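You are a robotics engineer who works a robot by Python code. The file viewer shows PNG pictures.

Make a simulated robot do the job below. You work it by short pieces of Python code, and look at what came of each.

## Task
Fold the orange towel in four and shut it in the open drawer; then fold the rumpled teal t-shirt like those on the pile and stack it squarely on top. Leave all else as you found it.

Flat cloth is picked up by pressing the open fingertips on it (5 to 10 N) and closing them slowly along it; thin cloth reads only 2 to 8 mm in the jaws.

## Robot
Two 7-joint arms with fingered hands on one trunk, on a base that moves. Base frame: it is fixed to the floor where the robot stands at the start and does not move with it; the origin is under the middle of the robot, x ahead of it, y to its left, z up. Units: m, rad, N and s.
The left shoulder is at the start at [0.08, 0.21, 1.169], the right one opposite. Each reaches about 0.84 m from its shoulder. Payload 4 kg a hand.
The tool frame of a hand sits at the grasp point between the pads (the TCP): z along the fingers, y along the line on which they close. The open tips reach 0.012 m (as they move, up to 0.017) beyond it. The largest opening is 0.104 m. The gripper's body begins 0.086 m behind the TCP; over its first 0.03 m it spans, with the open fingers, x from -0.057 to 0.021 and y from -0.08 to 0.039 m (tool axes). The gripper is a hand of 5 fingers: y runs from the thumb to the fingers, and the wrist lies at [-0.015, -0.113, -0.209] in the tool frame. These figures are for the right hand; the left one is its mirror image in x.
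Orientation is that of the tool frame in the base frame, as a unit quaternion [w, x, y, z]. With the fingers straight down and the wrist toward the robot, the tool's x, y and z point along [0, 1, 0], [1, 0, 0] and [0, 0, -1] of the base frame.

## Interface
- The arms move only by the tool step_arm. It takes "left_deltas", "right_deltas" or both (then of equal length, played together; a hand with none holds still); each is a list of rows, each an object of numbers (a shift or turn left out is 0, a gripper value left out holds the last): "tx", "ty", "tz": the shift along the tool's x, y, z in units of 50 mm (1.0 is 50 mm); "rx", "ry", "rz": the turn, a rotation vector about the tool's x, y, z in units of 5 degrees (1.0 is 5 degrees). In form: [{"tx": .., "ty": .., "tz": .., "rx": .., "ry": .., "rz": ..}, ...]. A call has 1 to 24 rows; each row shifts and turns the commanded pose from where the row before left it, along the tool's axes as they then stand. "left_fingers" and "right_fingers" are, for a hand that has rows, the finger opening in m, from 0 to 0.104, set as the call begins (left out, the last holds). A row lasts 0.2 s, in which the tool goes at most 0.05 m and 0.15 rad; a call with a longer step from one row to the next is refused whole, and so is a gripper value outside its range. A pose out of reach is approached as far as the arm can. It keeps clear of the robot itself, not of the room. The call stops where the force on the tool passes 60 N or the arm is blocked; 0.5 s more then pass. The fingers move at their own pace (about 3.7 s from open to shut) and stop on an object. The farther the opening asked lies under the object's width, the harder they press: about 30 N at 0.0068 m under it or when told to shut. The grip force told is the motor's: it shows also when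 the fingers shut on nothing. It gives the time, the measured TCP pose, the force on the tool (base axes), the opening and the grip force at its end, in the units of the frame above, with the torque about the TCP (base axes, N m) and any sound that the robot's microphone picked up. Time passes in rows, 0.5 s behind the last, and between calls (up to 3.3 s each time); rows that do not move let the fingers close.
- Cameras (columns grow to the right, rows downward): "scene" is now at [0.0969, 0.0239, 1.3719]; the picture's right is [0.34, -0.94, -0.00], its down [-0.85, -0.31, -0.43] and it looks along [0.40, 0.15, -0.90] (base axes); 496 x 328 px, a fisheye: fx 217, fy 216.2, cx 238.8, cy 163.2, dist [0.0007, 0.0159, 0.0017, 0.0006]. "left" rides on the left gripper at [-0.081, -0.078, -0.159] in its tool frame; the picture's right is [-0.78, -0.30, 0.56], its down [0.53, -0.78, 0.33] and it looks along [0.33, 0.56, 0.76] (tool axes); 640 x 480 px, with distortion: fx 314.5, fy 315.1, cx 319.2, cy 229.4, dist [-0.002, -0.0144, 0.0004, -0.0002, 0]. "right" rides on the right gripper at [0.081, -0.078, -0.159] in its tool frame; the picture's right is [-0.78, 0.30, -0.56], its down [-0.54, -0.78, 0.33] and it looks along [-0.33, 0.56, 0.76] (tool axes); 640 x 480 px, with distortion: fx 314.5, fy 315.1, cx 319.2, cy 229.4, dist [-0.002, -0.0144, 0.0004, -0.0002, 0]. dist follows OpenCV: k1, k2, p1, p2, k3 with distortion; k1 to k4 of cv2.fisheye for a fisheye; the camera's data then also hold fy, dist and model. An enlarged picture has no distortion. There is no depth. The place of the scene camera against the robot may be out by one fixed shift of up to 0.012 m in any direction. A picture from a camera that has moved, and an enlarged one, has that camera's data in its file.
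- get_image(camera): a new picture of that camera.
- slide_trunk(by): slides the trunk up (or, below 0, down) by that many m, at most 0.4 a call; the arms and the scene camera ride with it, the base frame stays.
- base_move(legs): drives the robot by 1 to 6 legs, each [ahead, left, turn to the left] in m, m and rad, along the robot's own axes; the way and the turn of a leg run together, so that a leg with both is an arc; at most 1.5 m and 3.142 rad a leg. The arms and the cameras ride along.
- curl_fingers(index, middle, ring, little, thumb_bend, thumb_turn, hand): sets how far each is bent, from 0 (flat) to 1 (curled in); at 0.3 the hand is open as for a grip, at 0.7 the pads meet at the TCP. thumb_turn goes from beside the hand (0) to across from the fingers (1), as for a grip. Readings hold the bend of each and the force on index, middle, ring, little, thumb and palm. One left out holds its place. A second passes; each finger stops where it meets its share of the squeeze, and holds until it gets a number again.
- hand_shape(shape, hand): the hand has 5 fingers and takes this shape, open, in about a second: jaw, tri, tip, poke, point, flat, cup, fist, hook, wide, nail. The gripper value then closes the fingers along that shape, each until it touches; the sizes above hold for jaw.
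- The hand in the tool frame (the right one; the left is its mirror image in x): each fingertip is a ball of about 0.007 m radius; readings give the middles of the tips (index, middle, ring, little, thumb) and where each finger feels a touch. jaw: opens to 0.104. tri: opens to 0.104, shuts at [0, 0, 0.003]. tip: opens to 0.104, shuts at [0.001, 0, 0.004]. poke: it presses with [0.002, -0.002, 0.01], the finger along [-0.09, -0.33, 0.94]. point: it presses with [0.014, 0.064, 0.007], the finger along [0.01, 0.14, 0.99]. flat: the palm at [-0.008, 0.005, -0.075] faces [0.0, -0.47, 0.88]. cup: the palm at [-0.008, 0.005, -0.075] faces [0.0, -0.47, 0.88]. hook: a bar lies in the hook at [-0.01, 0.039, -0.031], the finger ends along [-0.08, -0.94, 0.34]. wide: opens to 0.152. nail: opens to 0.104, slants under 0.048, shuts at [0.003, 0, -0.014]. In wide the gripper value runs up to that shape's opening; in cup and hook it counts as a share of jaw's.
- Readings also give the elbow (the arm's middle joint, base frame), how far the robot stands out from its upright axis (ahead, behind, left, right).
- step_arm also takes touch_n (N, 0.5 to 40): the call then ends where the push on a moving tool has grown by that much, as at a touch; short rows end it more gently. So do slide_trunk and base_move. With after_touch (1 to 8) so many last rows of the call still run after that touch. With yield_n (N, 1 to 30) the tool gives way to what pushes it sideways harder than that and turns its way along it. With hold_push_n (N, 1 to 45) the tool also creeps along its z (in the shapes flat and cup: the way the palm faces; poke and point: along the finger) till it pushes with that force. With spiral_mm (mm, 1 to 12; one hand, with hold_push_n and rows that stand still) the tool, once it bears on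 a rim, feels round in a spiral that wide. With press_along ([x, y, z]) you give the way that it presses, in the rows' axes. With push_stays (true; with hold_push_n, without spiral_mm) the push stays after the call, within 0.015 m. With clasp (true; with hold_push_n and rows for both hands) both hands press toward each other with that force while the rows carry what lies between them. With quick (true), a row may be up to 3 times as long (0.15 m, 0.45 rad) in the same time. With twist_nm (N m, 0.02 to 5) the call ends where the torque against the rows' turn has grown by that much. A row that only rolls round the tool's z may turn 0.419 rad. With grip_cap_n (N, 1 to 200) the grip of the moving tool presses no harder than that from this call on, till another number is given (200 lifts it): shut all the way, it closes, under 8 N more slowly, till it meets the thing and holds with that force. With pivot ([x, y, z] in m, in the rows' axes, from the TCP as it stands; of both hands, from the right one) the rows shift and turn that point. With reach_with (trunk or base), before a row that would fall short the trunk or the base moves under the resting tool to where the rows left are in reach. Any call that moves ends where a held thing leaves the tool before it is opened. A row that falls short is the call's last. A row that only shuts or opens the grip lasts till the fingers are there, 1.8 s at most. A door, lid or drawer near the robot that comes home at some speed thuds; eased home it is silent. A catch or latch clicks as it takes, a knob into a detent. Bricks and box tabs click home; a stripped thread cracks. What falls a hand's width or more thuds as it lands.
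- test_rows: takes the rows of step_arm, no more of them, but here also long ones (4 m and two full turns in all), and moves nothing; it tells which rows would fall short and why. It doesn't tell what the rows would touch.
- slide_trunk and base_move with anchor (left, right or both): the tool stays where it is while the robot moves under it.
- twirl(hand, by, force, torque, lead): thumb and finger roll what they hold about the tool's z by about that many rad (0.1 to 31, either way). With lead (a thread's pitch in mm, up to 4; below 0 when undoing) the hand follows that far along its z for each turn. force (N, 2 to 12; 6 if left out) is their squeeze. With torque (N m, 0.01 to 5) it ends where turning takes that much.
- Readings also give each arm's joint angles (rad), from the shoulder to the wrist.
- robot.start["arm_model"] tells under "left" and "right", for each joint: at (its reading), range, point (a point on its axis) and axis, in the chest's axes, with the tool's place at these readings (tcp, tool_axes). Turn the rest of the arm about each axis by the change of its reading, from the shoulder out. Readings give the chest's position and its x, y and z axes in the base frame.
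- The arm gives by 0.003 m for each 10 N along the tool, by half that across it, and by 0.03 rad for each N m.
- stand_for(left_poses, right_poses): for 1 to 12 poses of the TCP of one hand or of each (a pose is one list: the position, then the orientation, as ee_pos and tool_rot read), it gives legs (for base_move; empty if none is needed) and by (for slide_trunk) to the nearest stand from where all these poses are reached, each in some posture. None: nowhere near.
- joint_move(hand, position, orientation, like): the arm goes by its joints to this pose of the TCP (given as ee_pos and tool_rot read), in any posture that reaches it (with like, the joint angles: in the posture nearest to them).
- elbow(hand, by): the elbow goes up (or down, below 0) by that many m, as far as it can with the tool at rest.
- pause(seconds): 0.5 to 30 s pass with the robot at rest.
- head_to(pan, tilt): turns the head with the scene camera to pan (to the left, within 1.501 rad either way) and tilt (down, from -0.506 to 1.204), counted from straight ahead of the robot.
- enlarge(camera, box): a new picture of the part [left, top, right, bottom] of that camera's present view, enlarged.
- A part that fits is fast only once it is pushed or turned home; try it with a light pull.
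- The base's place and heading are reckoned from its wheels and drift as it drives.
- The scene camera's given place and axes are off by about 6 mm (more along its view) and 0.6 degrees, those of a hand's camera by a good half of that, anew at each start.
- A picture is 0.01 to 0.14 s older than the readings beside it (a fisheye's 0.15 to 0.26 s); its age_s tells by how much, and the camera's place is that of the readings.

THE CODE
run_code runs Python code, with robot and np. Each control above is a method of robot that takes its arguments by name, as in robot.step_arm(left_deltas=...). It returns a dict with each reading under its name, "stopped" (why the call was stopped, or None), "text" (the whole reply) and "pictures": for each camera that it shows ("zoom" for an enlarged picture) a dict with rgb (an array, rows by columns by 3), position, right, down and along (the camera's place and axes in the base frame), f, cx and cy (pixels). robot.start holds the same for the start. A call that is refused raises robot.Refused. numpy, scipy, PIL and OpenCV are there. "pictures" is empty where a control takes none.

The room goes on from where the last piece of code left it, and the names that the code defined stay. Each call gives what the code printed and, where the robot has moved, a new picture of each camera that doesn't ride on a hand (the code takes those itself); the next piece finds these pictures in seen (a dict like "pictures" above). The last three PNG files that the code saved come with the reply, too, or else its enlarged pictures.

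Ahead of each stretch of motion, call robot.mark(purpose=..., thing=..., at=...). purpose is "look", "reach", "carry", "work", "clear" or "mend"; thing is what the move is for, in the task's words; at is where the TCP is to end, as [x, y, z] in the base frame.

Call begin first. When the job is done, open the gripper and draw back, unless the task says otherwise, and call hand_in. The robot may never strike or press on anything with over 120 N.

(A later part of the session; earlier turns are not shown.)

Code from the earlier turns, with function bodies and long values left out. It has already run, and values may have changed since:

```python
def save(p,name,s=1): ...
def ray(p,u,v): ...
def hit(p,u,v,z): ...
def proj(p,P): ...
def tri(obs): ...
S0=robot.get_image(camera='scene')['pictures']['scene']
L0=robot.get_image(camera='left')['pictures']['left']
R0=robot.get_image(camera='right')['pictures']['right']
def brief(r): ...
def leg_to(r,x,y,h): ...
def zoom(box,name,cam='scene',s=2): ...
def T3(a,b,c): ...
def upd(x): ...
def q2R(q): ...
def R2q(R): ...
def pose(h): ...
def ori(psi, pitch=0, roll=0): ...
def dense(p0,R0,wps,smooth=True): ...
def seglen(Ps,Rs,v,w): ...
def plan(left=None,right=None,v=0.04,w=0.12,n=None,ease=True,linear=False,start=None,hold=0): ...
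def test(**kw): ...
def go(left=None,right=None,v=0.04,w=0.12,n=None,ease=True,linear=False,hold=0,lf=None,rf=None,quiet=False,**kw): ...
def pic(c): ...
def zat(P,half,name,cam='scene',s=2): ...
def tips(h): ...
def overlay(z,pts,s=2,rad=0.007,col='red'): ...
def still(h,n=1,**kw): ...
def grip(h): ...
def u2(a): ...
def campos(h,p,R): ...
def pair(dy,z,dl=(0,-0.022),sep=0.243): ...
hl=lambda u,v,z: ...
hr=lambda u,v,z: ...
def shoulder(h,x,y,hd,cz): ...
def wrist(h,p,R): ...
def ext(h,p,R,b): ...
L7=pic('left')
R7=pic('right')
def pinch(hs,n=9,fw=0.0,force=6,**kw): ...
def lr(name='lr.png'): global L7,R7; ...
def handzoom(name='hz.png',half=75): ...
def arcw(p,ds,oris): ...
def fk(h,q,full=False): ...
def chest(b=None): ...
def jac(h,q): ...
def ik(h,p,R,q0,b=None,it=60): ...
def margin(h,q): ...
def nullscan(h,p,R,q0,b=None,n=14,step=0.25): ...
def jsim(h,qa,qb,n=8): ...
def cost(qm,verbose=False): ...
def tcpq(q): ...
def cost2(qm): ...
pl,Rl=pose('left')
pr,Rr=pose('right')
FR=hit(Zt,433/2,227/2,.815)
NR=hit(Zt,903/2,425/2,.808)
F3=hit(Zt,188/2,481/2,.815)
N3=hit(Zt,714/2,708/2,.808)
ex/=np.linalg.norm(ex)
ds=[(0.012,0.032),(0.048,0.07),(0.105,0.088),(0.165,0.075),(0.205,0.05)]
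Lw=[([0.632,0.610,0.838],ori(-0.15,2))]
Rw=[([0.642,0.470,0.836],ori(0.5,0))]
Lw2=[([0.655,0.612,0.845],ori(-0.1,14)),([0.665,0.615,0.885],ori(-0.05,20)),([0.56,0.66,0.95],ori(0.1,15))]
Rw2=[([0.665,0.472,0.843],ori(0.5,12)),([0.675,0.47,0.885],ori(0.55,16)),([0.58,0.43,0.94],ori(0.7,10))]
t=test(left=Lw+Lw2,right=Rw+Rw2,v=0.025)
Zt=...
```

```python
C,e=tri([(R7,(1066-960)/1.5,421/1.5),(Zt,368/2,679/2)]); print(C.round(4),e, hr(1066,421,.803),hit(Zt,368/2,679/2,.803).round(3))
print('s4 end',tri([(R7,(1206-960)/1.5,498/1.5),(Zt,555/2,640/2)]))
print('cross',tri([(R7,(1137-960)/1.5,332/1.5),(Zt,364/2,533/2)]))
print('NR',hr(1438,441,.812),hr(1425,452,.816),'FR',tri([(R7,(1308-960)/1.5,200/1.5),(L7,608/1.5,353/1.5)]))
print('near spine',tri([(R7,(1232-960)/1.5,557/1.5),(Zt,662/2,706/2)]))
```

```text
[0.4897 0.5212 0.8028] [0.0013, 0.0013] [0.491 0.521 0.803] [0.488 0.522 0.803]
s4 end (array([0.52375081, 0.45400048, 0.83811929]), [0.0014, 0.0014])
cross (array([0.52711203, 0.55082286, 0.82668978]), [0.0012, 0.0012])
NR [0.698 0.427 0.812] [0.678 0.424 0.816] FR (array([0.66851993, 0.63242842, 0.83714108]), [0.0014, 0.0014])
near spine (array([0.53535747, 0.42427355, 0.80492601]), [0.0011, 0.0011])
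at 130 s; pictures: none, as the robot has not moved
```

```python
Rc=ori(0.05,12); gC=np.array([0.5035,0.512,0.84])
Lw=[([0.51,0.57,0.90],ori(0.08,13)),(gC+[-0.002,0.003,0.022],Rc),(gC,Rc)]
Rw=[([0.62,0.30,0.95],ori(1.05,8)),([0.645,0.235,0.95],ori(1.3,5)),([0.65,0.22,0.95],ori(1.35,5))]
t=test(left=Lw,right=Rw)
if 'every row is in reach' in t['text']:
    robot.mark(purpose='mend',thing='orange towel',at=[0.503,0.512,0.82])
    r=go(left=Lw,right=Rw,lf=0.035,rf=0.075); print(r['left_joint angles'],r['right_joint angles'])
    r=go(left=[(gC-[0,0,0.035],Rc)],v=0.006,ease=False,touch_n=5); print(tips('left').round(4))
    a=zat(pose('left')[0],75,'z1.png','left',1.3)
```

```text
8 rows: every row is in reach
left fingertips at the last pose, as now bent (base frame): [[0.533, 0.507, 0.842], [0.533, 0.524, 0.842], [0.532, 0.54, 0.845], [0.53, 0.556, 0.858], [0.474, 0.51, 0.83]]
right fingertips at the last pose, as now bent (base frame): [[0.651, 0.25, 0.948], [0.668, 0.247, 0.948], [0.683, 0.243, 0.952], [0.699, 0.241, 0.964], [0.644, 0.19, 0.944]]
{'t': 132.4, 'stopped': None, 'left_ee_pos': [0.5034, 0.5122, 0.8394], 'left_ft_force': [-0.5, 1.4, -0.5], 'left_opening': 0.0334, 'right_ee_pos': [0.6508, 0.2197, 0.9489], 'right_ft_force': [-2.6, 1.0, 0.4], 'right_opening': 0.0747, 'robot x, y, heading': [0.1769, 0.0057, 0.555]}
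  > left joints allow a turn about the tool's z of: [2.618, -3.84]
  > right joints allow a turn about the tool's z of: [3.84, -2.967]
left err [-0.0001  0.0002 -0.0006] roterr 0.3 rows 8
right err [ 0.0008 -0.0003 -0.0011] roterr 0.4 rows 8
[0.426, 0.314, -0.04, 1.489, 0.684, -1.248, -0.92] [-0.117, 0.503, 0.01, 1.714, 0.44, -1.606, -0.541]
{'t': 134.2, 'stopped': "stopped in row 6 (left hand): the force on the tool changed by as much as was asked; the commanded pose now lies on the row's line, as far along as the tool got", 'left_ee_pos': [0.5034, 0.5118, 0.8176], 'left_ft_force': [-1.0, 0.5, 0.1], 'left_opening': 0.034, 'right_ee_pos': [0.6511, 0.2203, 0.9492], 'right_ft_force': [-0.6, -1.5, 1.1], 'right_opening': 0.0747, 'robot x, y, heading': [0.1769, 0.0057, 0.555]}
  > left joints allow a turn about the tool's z of: [2.443, -3.84]
  > stopped in row 6 (left hand): the force on the tool changed by as much as was asked; the commanded pose now lies on the row's line, as far along as the tool got
left err [-0.0001 -0.0002  0.0126] roterr 0.2 rows 6
[[0.5274 0.5068 0.8188]
 [0.526  0.524  0.8184]
 [0.5265 0.54   0.8222]
 [0.5253 0.5565 0.8349]
 [0.4796 0.5099 0.8096]]
at 134 s; pictures: scene, z1.png
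```

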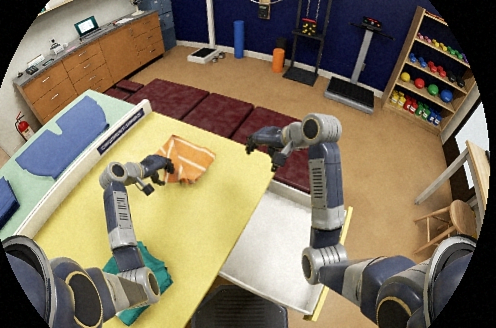

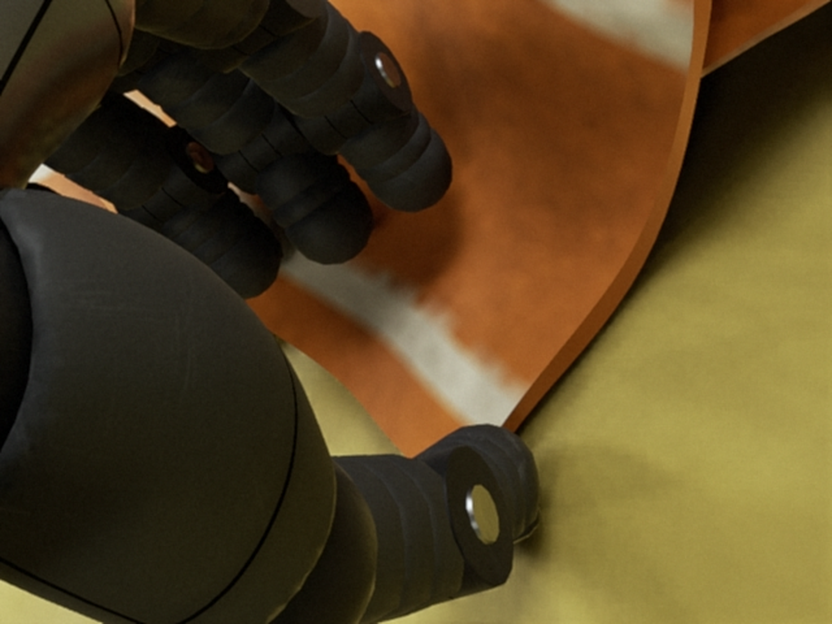

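```python
r=still('left',1,left_fingers=0.0,hold_push_n=6); grip('left')
a=zat(pose('left')[0],75,'z1.png','left',1.3)
Lw=[([0.512,0.508,0.855],ori(0.0,10)),([0.545,0.495,0.895],ori(-0.15,6)),([0.59,0.475,0.905],ori(-0.35,2)),([0.635,0.455,0.875],ori(-0.5,0))]
t=test(left=Lw+[([0.66,0.445,0.84],ori(-0.55,0))],v=0.022)
if 'every row is in reach' in t['text']:
    robot.mark(purpose='mend',thing='orange towel',at=[0.655,0.447,0.842])
    r=go(left=Lw,v=0.022)
    lr(); Zt=zat([0.6,0.52,0.81],45,'z3.png')
```

```text
{'t': 136.5, 'stopped': None, 'left_ee_pos': [0.5046, 0.5122, 0.8149], 'left_ft_force': [-1.2, 0.0, 4.0], 'left_opening': 0.0, 'right_ee_pos': [0.6505, 0.2196, 0.9496], 'right_ft_force': [-0.4, -1.0, 0.9], 'right_opening': 0.0747, 'robot x, y, heading': [0.1769, 0.0057, 0.555]}
  > left joints allow a turn about the tool's z of: [2.443, -3.84]
left open 0.0 force 30.1 [0.0, 0.1, 0.1, 0.0, 0.1, 0.1] tips [[-0.0057, -0.0001, 0.0021], [0.0088, 0.0041, 0.0052], [0.0274, -0.0008, -0.0006], [0.0424, 0.0014, -0.0115], [0.0009, -0.003, 0.0025]]
13 rows: every row is in reach
left fingertips at the last pose, as now bent (base frame): [[0.657, 0.439, 0.833], [0.668, 0.451, 0.831], [0.673, 0.467, 0.836], [0.684, 0.48, 0.848], [0.658, 0.446, 0.834]]
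{'t': 139.4, 'stopped': None, 'left_ee_pos': [0.635, 0.4544, 0.8711], 'left_ft_force': [-0.9, -0.6, 1.2], 'left_opening': 0.0, 'right_ee_pos': [0.6508, 0.2199, 0.9493], 'right_ft_force': [-0.1, -0.9, 1.3], 'right_opening': 0.0747, 'robot x, y, heading': [0.1769, 0.0057, 0.555]}
  > left joints allow a turn about the tool's z of: [0.698, -2.793]
left err [ 0.     -0.0006 -0.0039] roterr 0.7 rows 11
at 139 s; pictures: scene, z1.png, lr.png, z3.png
```

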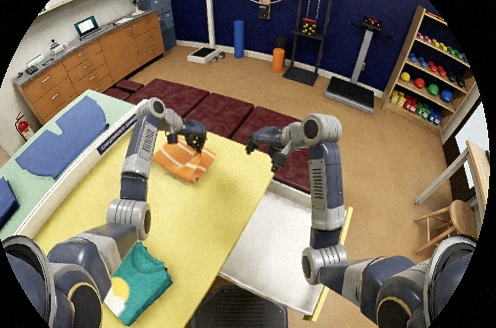

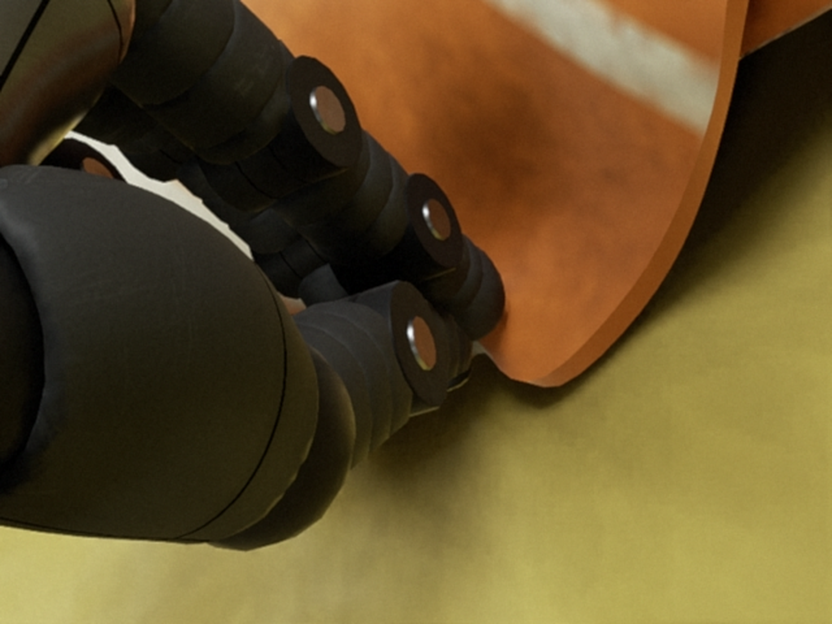

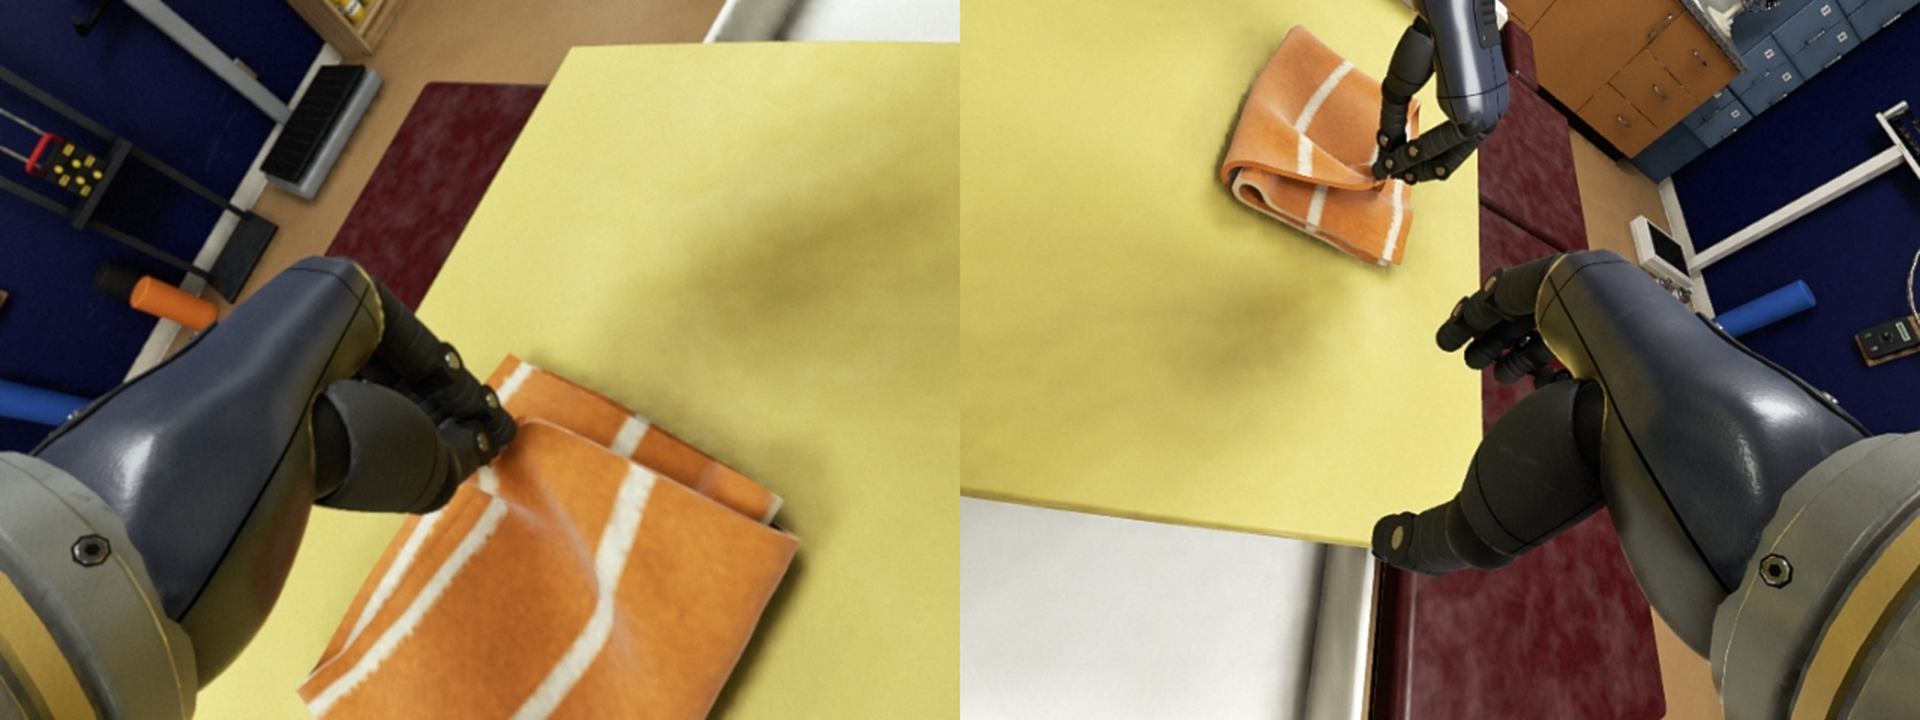

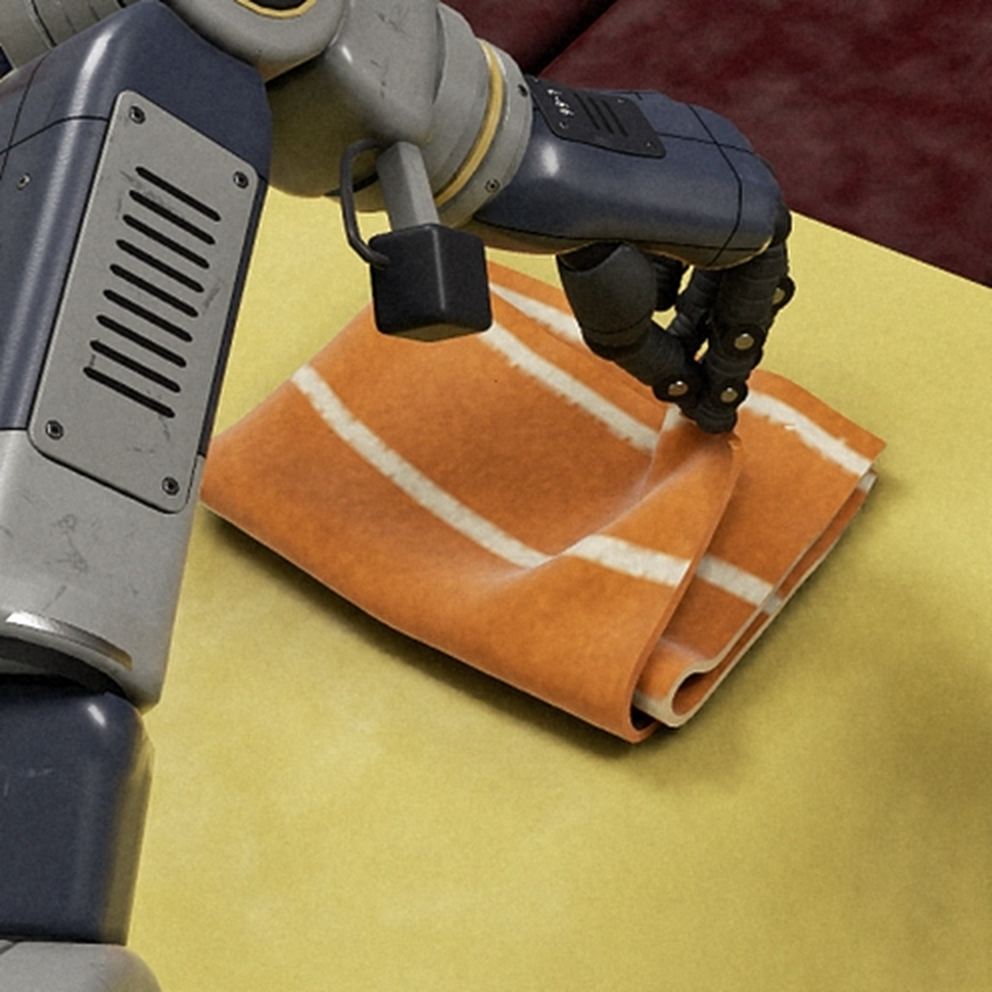

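```python
r=go(left=[([0.658,0.449,0.842],ori(-0.55,0))],v=0.015)
robot.mark(purpose='clear',thing='orange towel',at=[0.36,0.50,1.0])
r=still('left',1,left_fingers=0.04)
r=go(left=[([0.664,0.447,0.875],ori(-0.5,6)),([0.56,0.49,0.96],ori(-0.1,8)),([0.40,0.52,0.98],ori(0.3,8))],v=0.04)
print(r['left_joint angles'])
lr(); Zt=zat([0.6,0.52,0.81],36,'z3.png'); ZR=zat([0.6,0.45,0.81],70,'z2.png','right',1.5)
```

```text
{'t': 140.7, 'stopped': None, 'left_ee_pos': [0.6585, 0.4488, 0.8428], 'left_ft_force': [-2.7, 1.4, 0.3], 'left_opening': 0.0, 'right_ee_pos': [0.6508, 0.2199, 0.9494], 'right_ft_force': [0.0, -0.9, 1.2], 'right_opening': 0.0747, 'robot x, y, heading': [0.1769, 0.0057, 0.555]}
  > left joints allow a turn about the tool's z of: [0.349, -2.618]
left err [ 0.0005 -0.0002  0.0008] roterr 0.4 rows 4
{'t': 141.8, 'stopped': None, 'left_ee_pos': [0.6582, 0.4489, 0.8426], 'left_ft_force': [-2.4, 1.4, 0.2], 'left_opening': 0.0412, 'right_ee_pos': [0.6508, 0.2199, 0.9493], 'right_ft_force': [-0.2, -0.9, 1.3], 'right_opening': 0.0747, 'robot x, y, heading': [0.1769, 0.0057, 0.555]}
  > left joints allow a turn about the tool's z of: [0.349, -2.618]
{'t': 144.6, 'stopped': None, 'left_ee_pos': [0.3998, 0.5212, 0.9793], 'left_ft_force': [-1.5, 0.9, 0.0], 'left_opening': 0.0412, 'right_ee_pos': [0.6508, 0.2203, 0.9492], 'right_ft_force': [0.0, -0.7, 1.3], 'right_opening': 0.0747, 'robot x, y, heading': [0.1769, 0.0057, 0.555]}
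  > left joints allow a turn about the tool's z of: [3.142, -4.189]
left err [-0.0002  0.0012 -0.0007] roterr 0.2 rows 11
[0.543, 0.408, 0.049, 1.97, 0.553, -1.763, -0.567]
at 145 s; pictures: scene, lr.png, z3.png, z2.png
```

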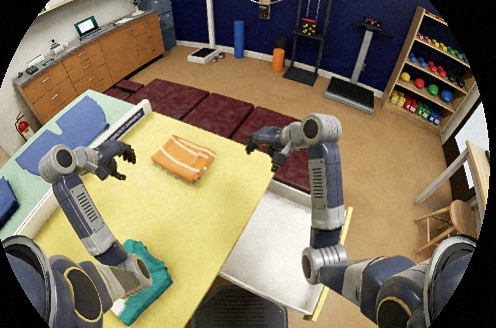

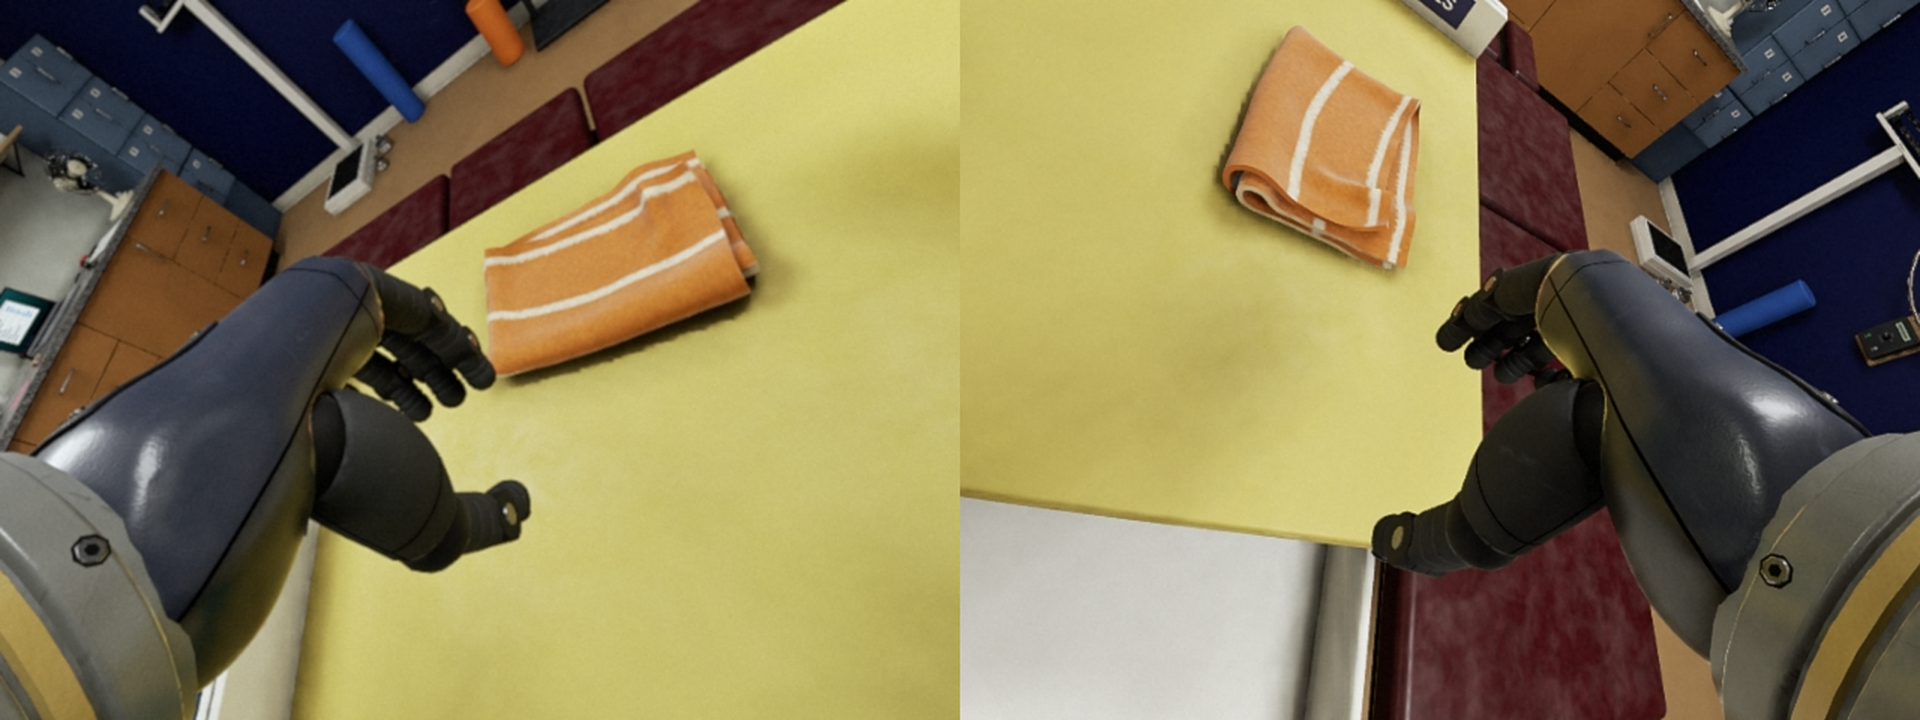

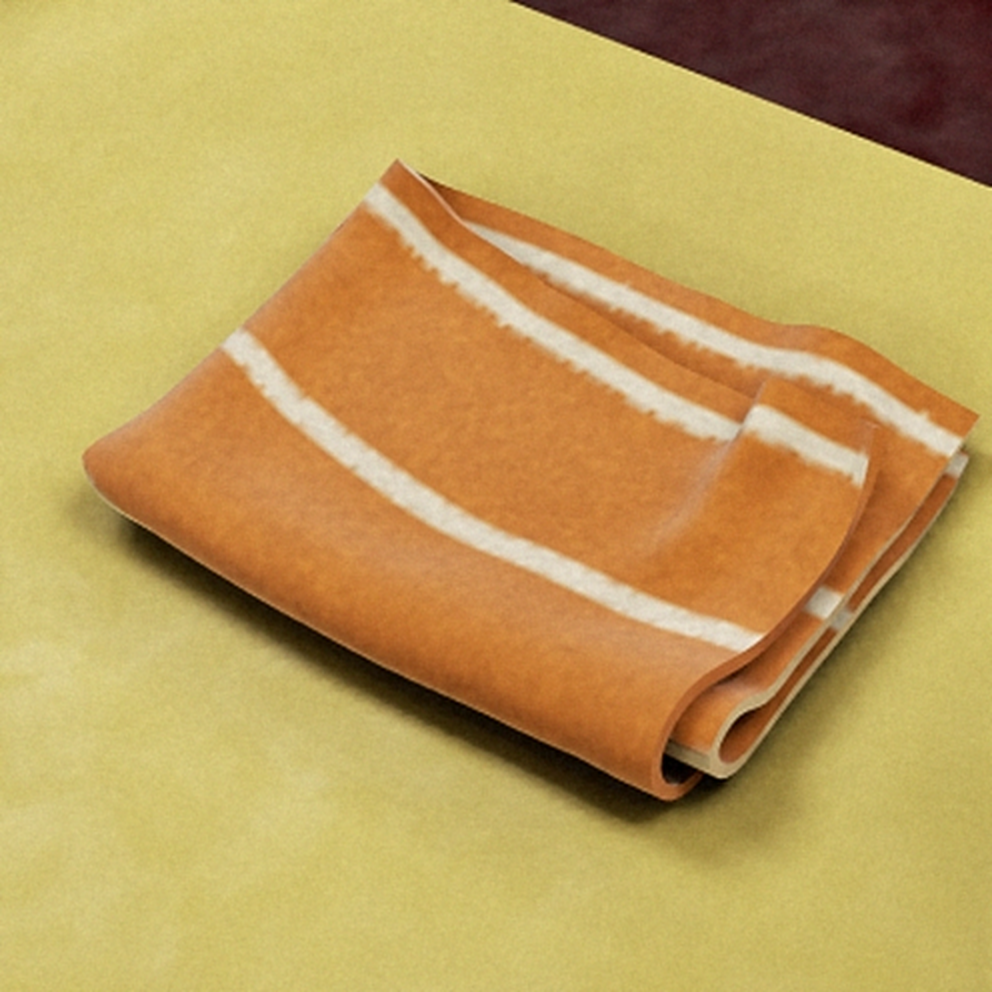

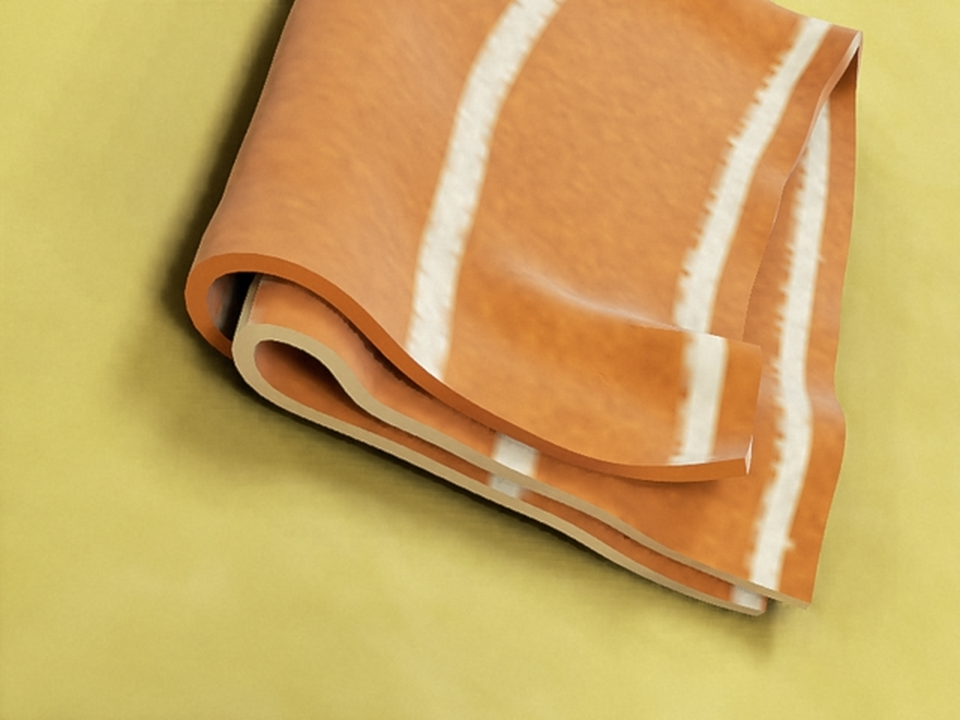

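```python
print('spine near',hit(Zt,668/2,798/2,.803).round(3),hl(751,290,.812),'spine far',hit(Zt,85/2,470/2,.812).round(3),hl(500,376,.812))
print('near loop',tri([(ZR,186/1.5,295/1.5),(Zt,655/2,780/2)]),tri([(ZR,245/1.5,255/1.5),(Zt,680/2,700/2)]))
print('top corner',tri([(ZR,750/1.5,455/1.5),(Zt,873/2,428/2)]),'3rd',tri([(ZR,812/1.5,600/1.5),(Zt,979/2,416/2)]))
Zd=zoom([205,180,365,328],'z1.png')
save(R0,'r0.png',1.5); save(L0,'l0.png',1.5)
```

```text
spine near [0.543 0.424 0.803] [0.536 0.418 0.812] spine far [0.538 0.644 0.812] [0.532 0.627 0.812]
near loop (array([0.5382172 , 0.42097364, 0.81736616]), [0.0023, 0.0023]) (array([0.54709785, 0.4126494 , 0.84687143]), [0.0048, 0.0048])
top corner (array([0.65922783, 0.43473318, 0.84040212]), [0.0001, 0.0001]) 3rd (array([0.69291916, 0.42294066, 0.81883242]), [0.0006, 0.0006])
at 145 s; pictures: z1.png, r0.png, l0.png
```

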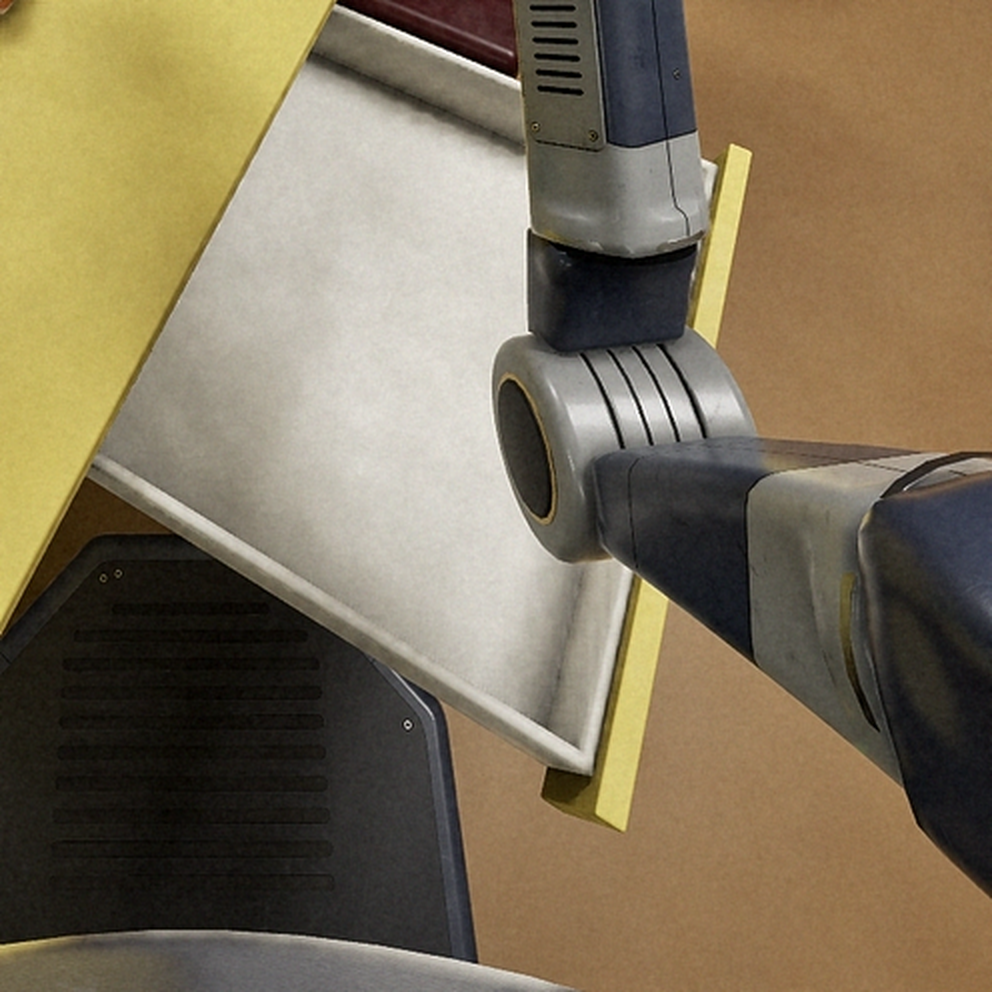

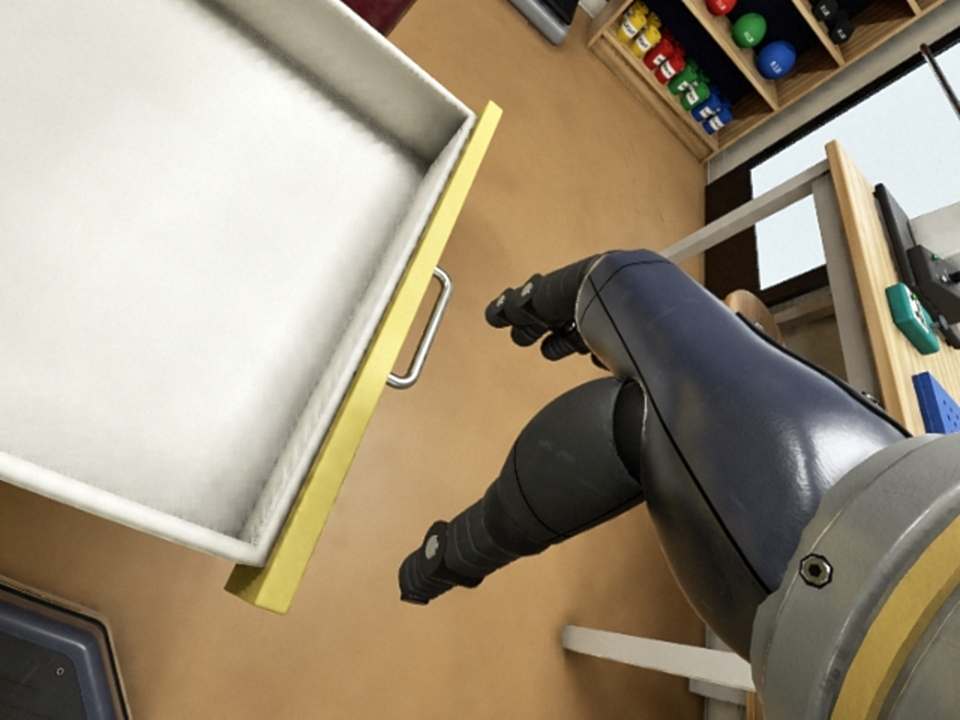

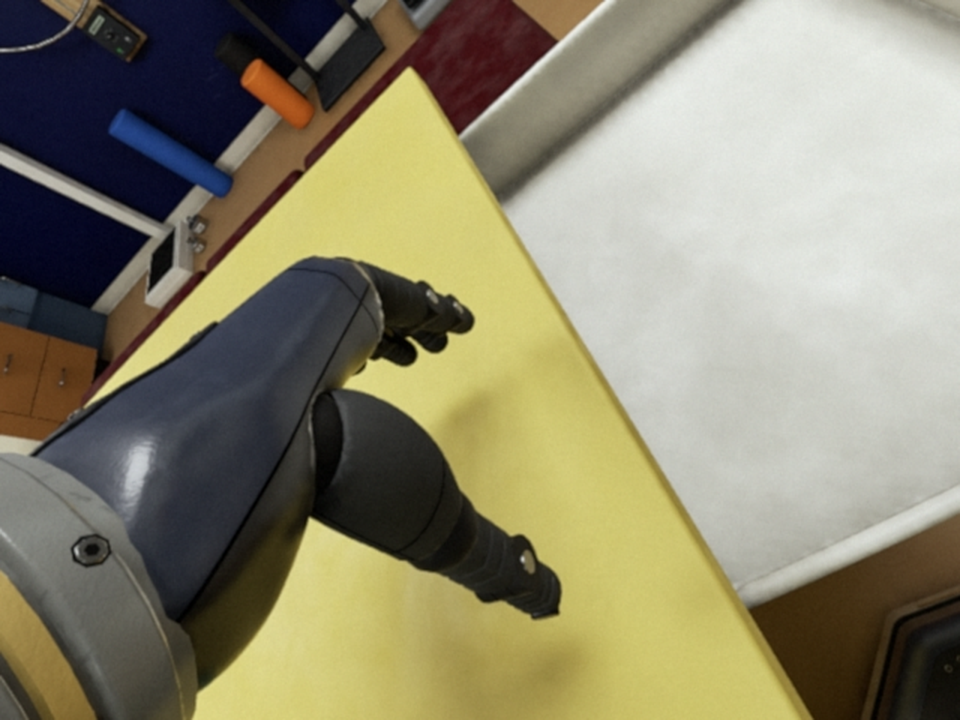

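```python
f=lambda *o: (lambda X:(X[0].round(3),X[1]))(tri(o))
print('panel near top outer',f((Zd,626/2,831/2),(R0,286/1.5,613/1.5)))
print('panel near top inner',f((Zd,595/2,814/2),(R0,254/1.5,605/1.5)))
print('panel near bottom inner',f((Zd,541/2,795/2),(R0,224/1.5,588/1.5)))
print('panel far top outer',f((Zd,751/2,152/2),(R0,503/1.5,110/1.5)))
print('box near corner',f((Zd,593/2,773/2),(R0,264/1.5,567/1.5)))
print('floor near corner',f((Zd,545/2,728/2),(R0,238/1.5,538/1.5)))
print('floor far corner',f((S0,800/2.5,280/2.5),(R0,428/1.5,166/1.5)),'box far corner',f((S0,821/2.5,248/2.5),(R0,476/1.5,114/1.5)))
print('handle',f((S0,835/2.5,348/2.5),(R0,448/1.5,281/1.5)),f((S0,831/2.5,403/2.5),(R0,407/1.5,383/1.5)))
for z in (0.66,0.68): print(z,hit(Zd,313/2,52/2,z).round(3),hit(Zd,520/2,150/2,z).round(3),hit(R0,428/1.5,166/1.5,z).round(3))
print('table edge',hit(Zd,332/2,2/2,.798).round(3),hit(Zd,2/2,625/2,.798).round(3),'rim',hit(Zd,95/2,460/2,.75).round(3))
```

```text
panel near top outer (array([ 0.349, -0.158,  0.762]), [0.0003, 0.0003])
panel near top inner (array([ 0.347, -0.143,  0.757]), [0.0002, 0.0002])
panel near bottom inner (array([ 0.348, -0.143,  0.66 ]), [0.0005, 0.0005])
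panel far top outer (array([ 0.778, -0.133,  0.765]), [0.0036, 0.0036])
box near corner (array([ 0.364, -0.141,  0.747]), [0.0004, 0.0004])
floor near corner (array([ 0.377, -0.133,  0.668]), [0.0014, 0.0014])
floor far corner (array([ 0.782, -0.112,  0.652]), [0.0016, 0.0016]) box far corner (array([ 0.781, -0.12 ,  0.743]), [0.0005, 0.0005])
handle (array([ 0.597, -0.169,  0.731]), [0.0001, 0.0001]) (array([ 0.485, -0.167,  0.757]), [0.0011, 0.0011])
0.66 [0.742 0.215 0.66 ] [0.749 0.014 0.66 ] [ 0.774 -0.113  0.66 ]
0.68 [0.73  0.211 0.68 ] [0.737 0.015 0.68 ] [ 0.75  -0.111  0.68 ]
table edge [0.71  0.197 0.798] [0.247 0.167 0.798] rim [0.344 0.178 0.75 ]
at 145 s; pictures: none, as the robot has not moved
```

```python
Rs=ori(0.03,8); gS=np.array([0.519+0.038,0.523,0.85])
Lw=[([0.53,0.523,0.91],ori(0.08,8)),(gS,Rs)]
robot.mark(purpose='reach',thing='orange towel',at=[0.557,0.523,0.82])
r=go(left=Lw,lf=0.064)
r=go(left=[(gS-[0,0,0.045],Rs)],v=0.007,ease=False,touch_n=5); print(tips('left').round(4))
a=zat(pose('left')[0],90,'z1.png','left',1.3); ZR=zat([0.58,0.5,0.81],70,'z2.png','right',1.3)
```

```text
{'t': 146.5, 'stopped': None, 'left_ee_pos': [0.5574, 0.5226, 0.8502], 'left_ft_force': [-2.2, -0.8, 0.5], 'left_opening': 0.0616, 'right_ee_pos': [0.6506, 0.22, 0.9494], 'right_ft_force': [-0.7, -0.8, 1.1], 'right_opening': 0.0747, 'robot x, y, heading': [0.1769, 0.0057, 0.555]}
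  > left joints allow a turn about the tool's z of: [1.571, -3.142]
left err [ 0.0004 -0.0004  0.0002] roterr 0.2 rows 7
{'t': 148.8, 'stopped': "stopped in row 7 (left hand): the force on the tool changed by as much as was asked; the commanded pose now lies on the row's line, as far along as the tool got", 'left_ee_pos': [0.5572, 0.5237, 0.8182], 'left_ft_force': [-2.2, 0.5, 2.8], 'left_opening': 0.0672, 'right_ee_pos': [0.6508, 0.22, 0.9495], 'right_ft_force': [-2.9, 0.0, -1.2], 'right_opening': 0.0747, 'robot x, y, heading': [0.1769, 0.0057, 0.555]}
  > left joints allow a turn about the tool's z of: [1.396, -2.967]
  > stopped in row 7 (left hand): the force on the tool changed by as much as was asked; the commanded pose now lies on the row's line, as far along as the tool got
left err [0.0002 0.0007 0.0132] roterr 0.3 rows 7
[[0.5968 0.5193 0.8186]
 [0.5958 0.5359 0.82  ]
 [0.5963 0.5515 0.8239]
 [0.5947 0.5673 0.8368]
 [0.5183 0.5231 0.8093]]
at 149 s; pictures: scene, z1.png, z2.png
```

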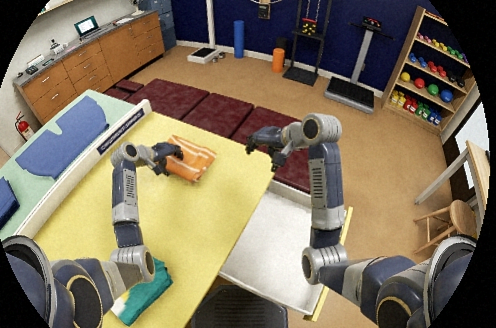

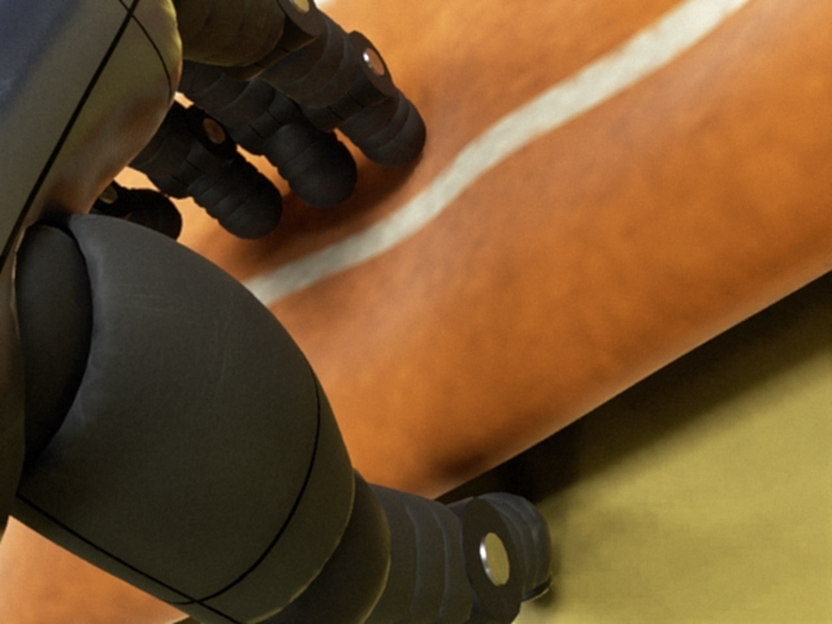

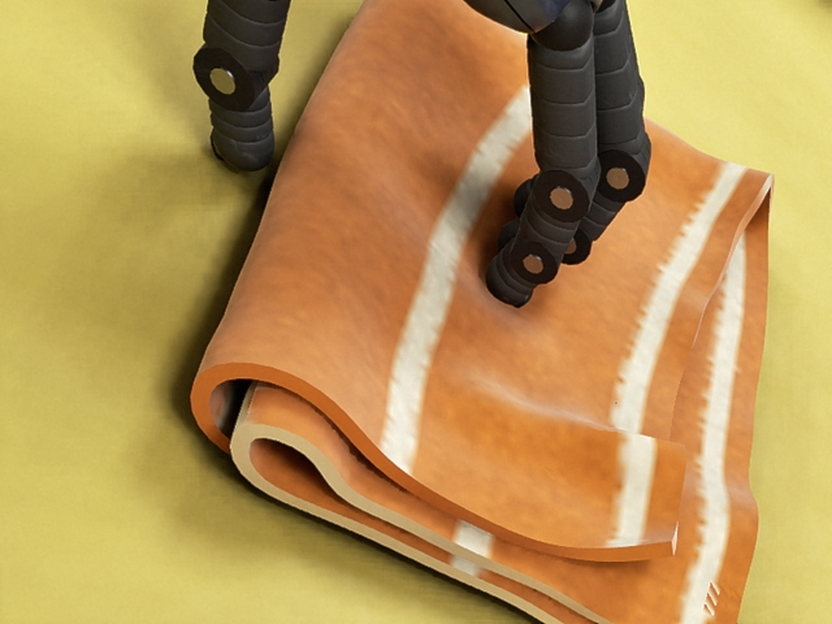

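```python
pl,Rl=pose('left')
r=go(left=[(pl+0.026*u2(0.03)+[0,0,-0.001],Rl)],n=10,ease=False,hold=3,lf=0.0,hold_push_n=6); grip('left')
a=zat(pose('left')[0],90,'z1.png','left',1.3); ZR=zat([0.58,0.5,0.81],70,'z2.png','right',1.3)
```

```text
{'t': 151.9, 'stopped': None, 'left_ee_pos': [0.5846, 0.5241, 0.8218], 'left_ft_force': [-0.7, 0.4, 7.1], 'left_opening': 0.0039, 'right_ee_pos': [0.6505, 0.2194, 0.9496], 'right_ft_force': [-3.1, -0.4, -1.1], 'right_opening': 0.0747, 'robot x, y, heading': [0.1769, 0.0057, 0.555]}
  > left joints allow a turn about the tool's z of: [1.222, -2.618]
left err [ 0.0014 -0.0004  0.0046] roterr 0.3 rows 13
left open 0.0039 force 30.1 [0.0, 0.0, 0.0, 0.1, 0.0, 0.0] tips [[-0.0056, 0.0084, 0.0057], [0.0102, 0.01, 0.0049], [0.0281, 0.0041, 0.0011], [0.0428, 0.0045, -0.012], [0.0006, -0.0155, 0.0031]]
at 152 s; pictures: scene, z1.png, z2.png
```

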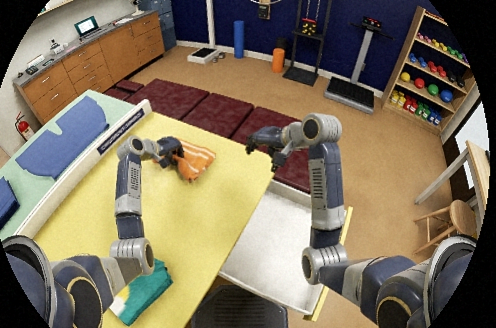

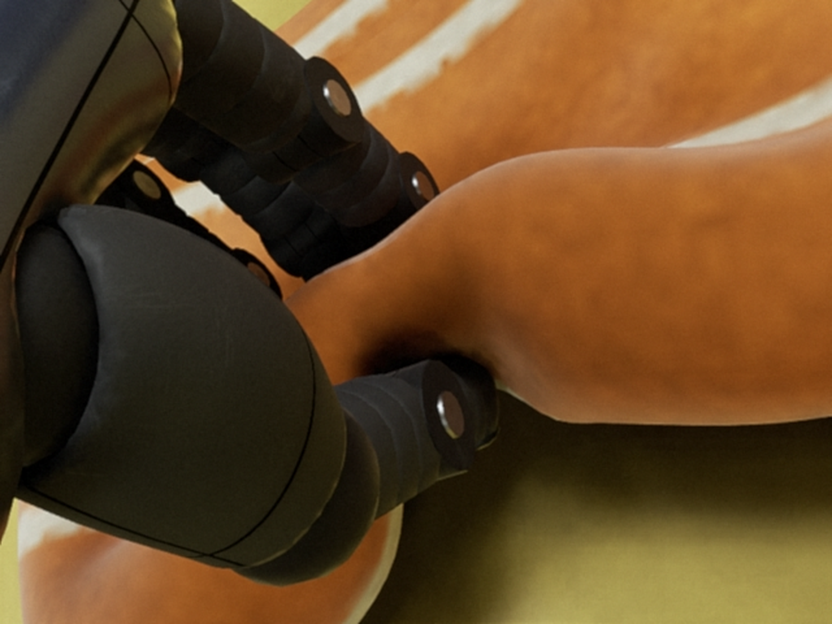

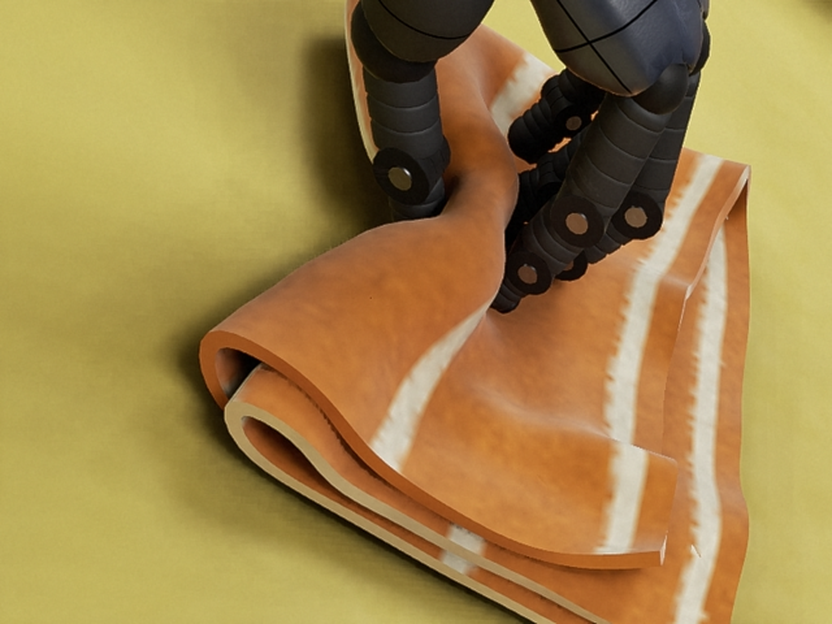

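```python
robot.mark(purpose='carry',thing='orange towel',at=[0.57,0.03,0.70])
Lw=[([0.59,0.52,0.87],ori(0.03,18)),([0.595,0.50,0.94],ori(0.03,32))]
r=go(left=Lw,v=0.02); grip('left'); print(r['left_joint angles'])
lr(); ZR=zat([0.62,0.5,0.89],85,'z2.png','right',1.5); Zt=zat([0.62,0.5,0.89],40,'z3.png')
```

```text
{'t': 154.1, 'stopped': None, 'left_ee_pos': [0.5943, 0.4998, 0.9356], 'left_ft_force': [-0.4, 0.5, -2.4], 'left_opening': 0.0, 'right_ee_pos': [0.6507, 0.22, 0.9494], 'right_ft_force': [-3.2, -0.2, -0.6], 'right_opening': 0.0747, 'robot x, y, heading': [0.1769, 0.0057, 0.555]}
  > left joints allow a turn about the tool's z of: [2.618, -4.014]
left err [-0.0007 -0.0002 -0.0044] roterr 0.4 rows 8
left open 0.0 force 30.2 [0.1, 0.1, 0.1, 0.1, 0.0, 0.1] tips [[-0.0066, 0.0086, 0.0062], [0.0159, 0.0077, 0.0049], [0.0274, 0.0004, 0.0], [0.0433, 0.0012, -0.0116], [-0.0003, -0.0141, 0.0029]]
[0.291, 0.403, -0.002, 1.494, 0.89, -1.058, -0.909]
at 155 s; pictures: scene, lr.png, z2.png, z3.png
```

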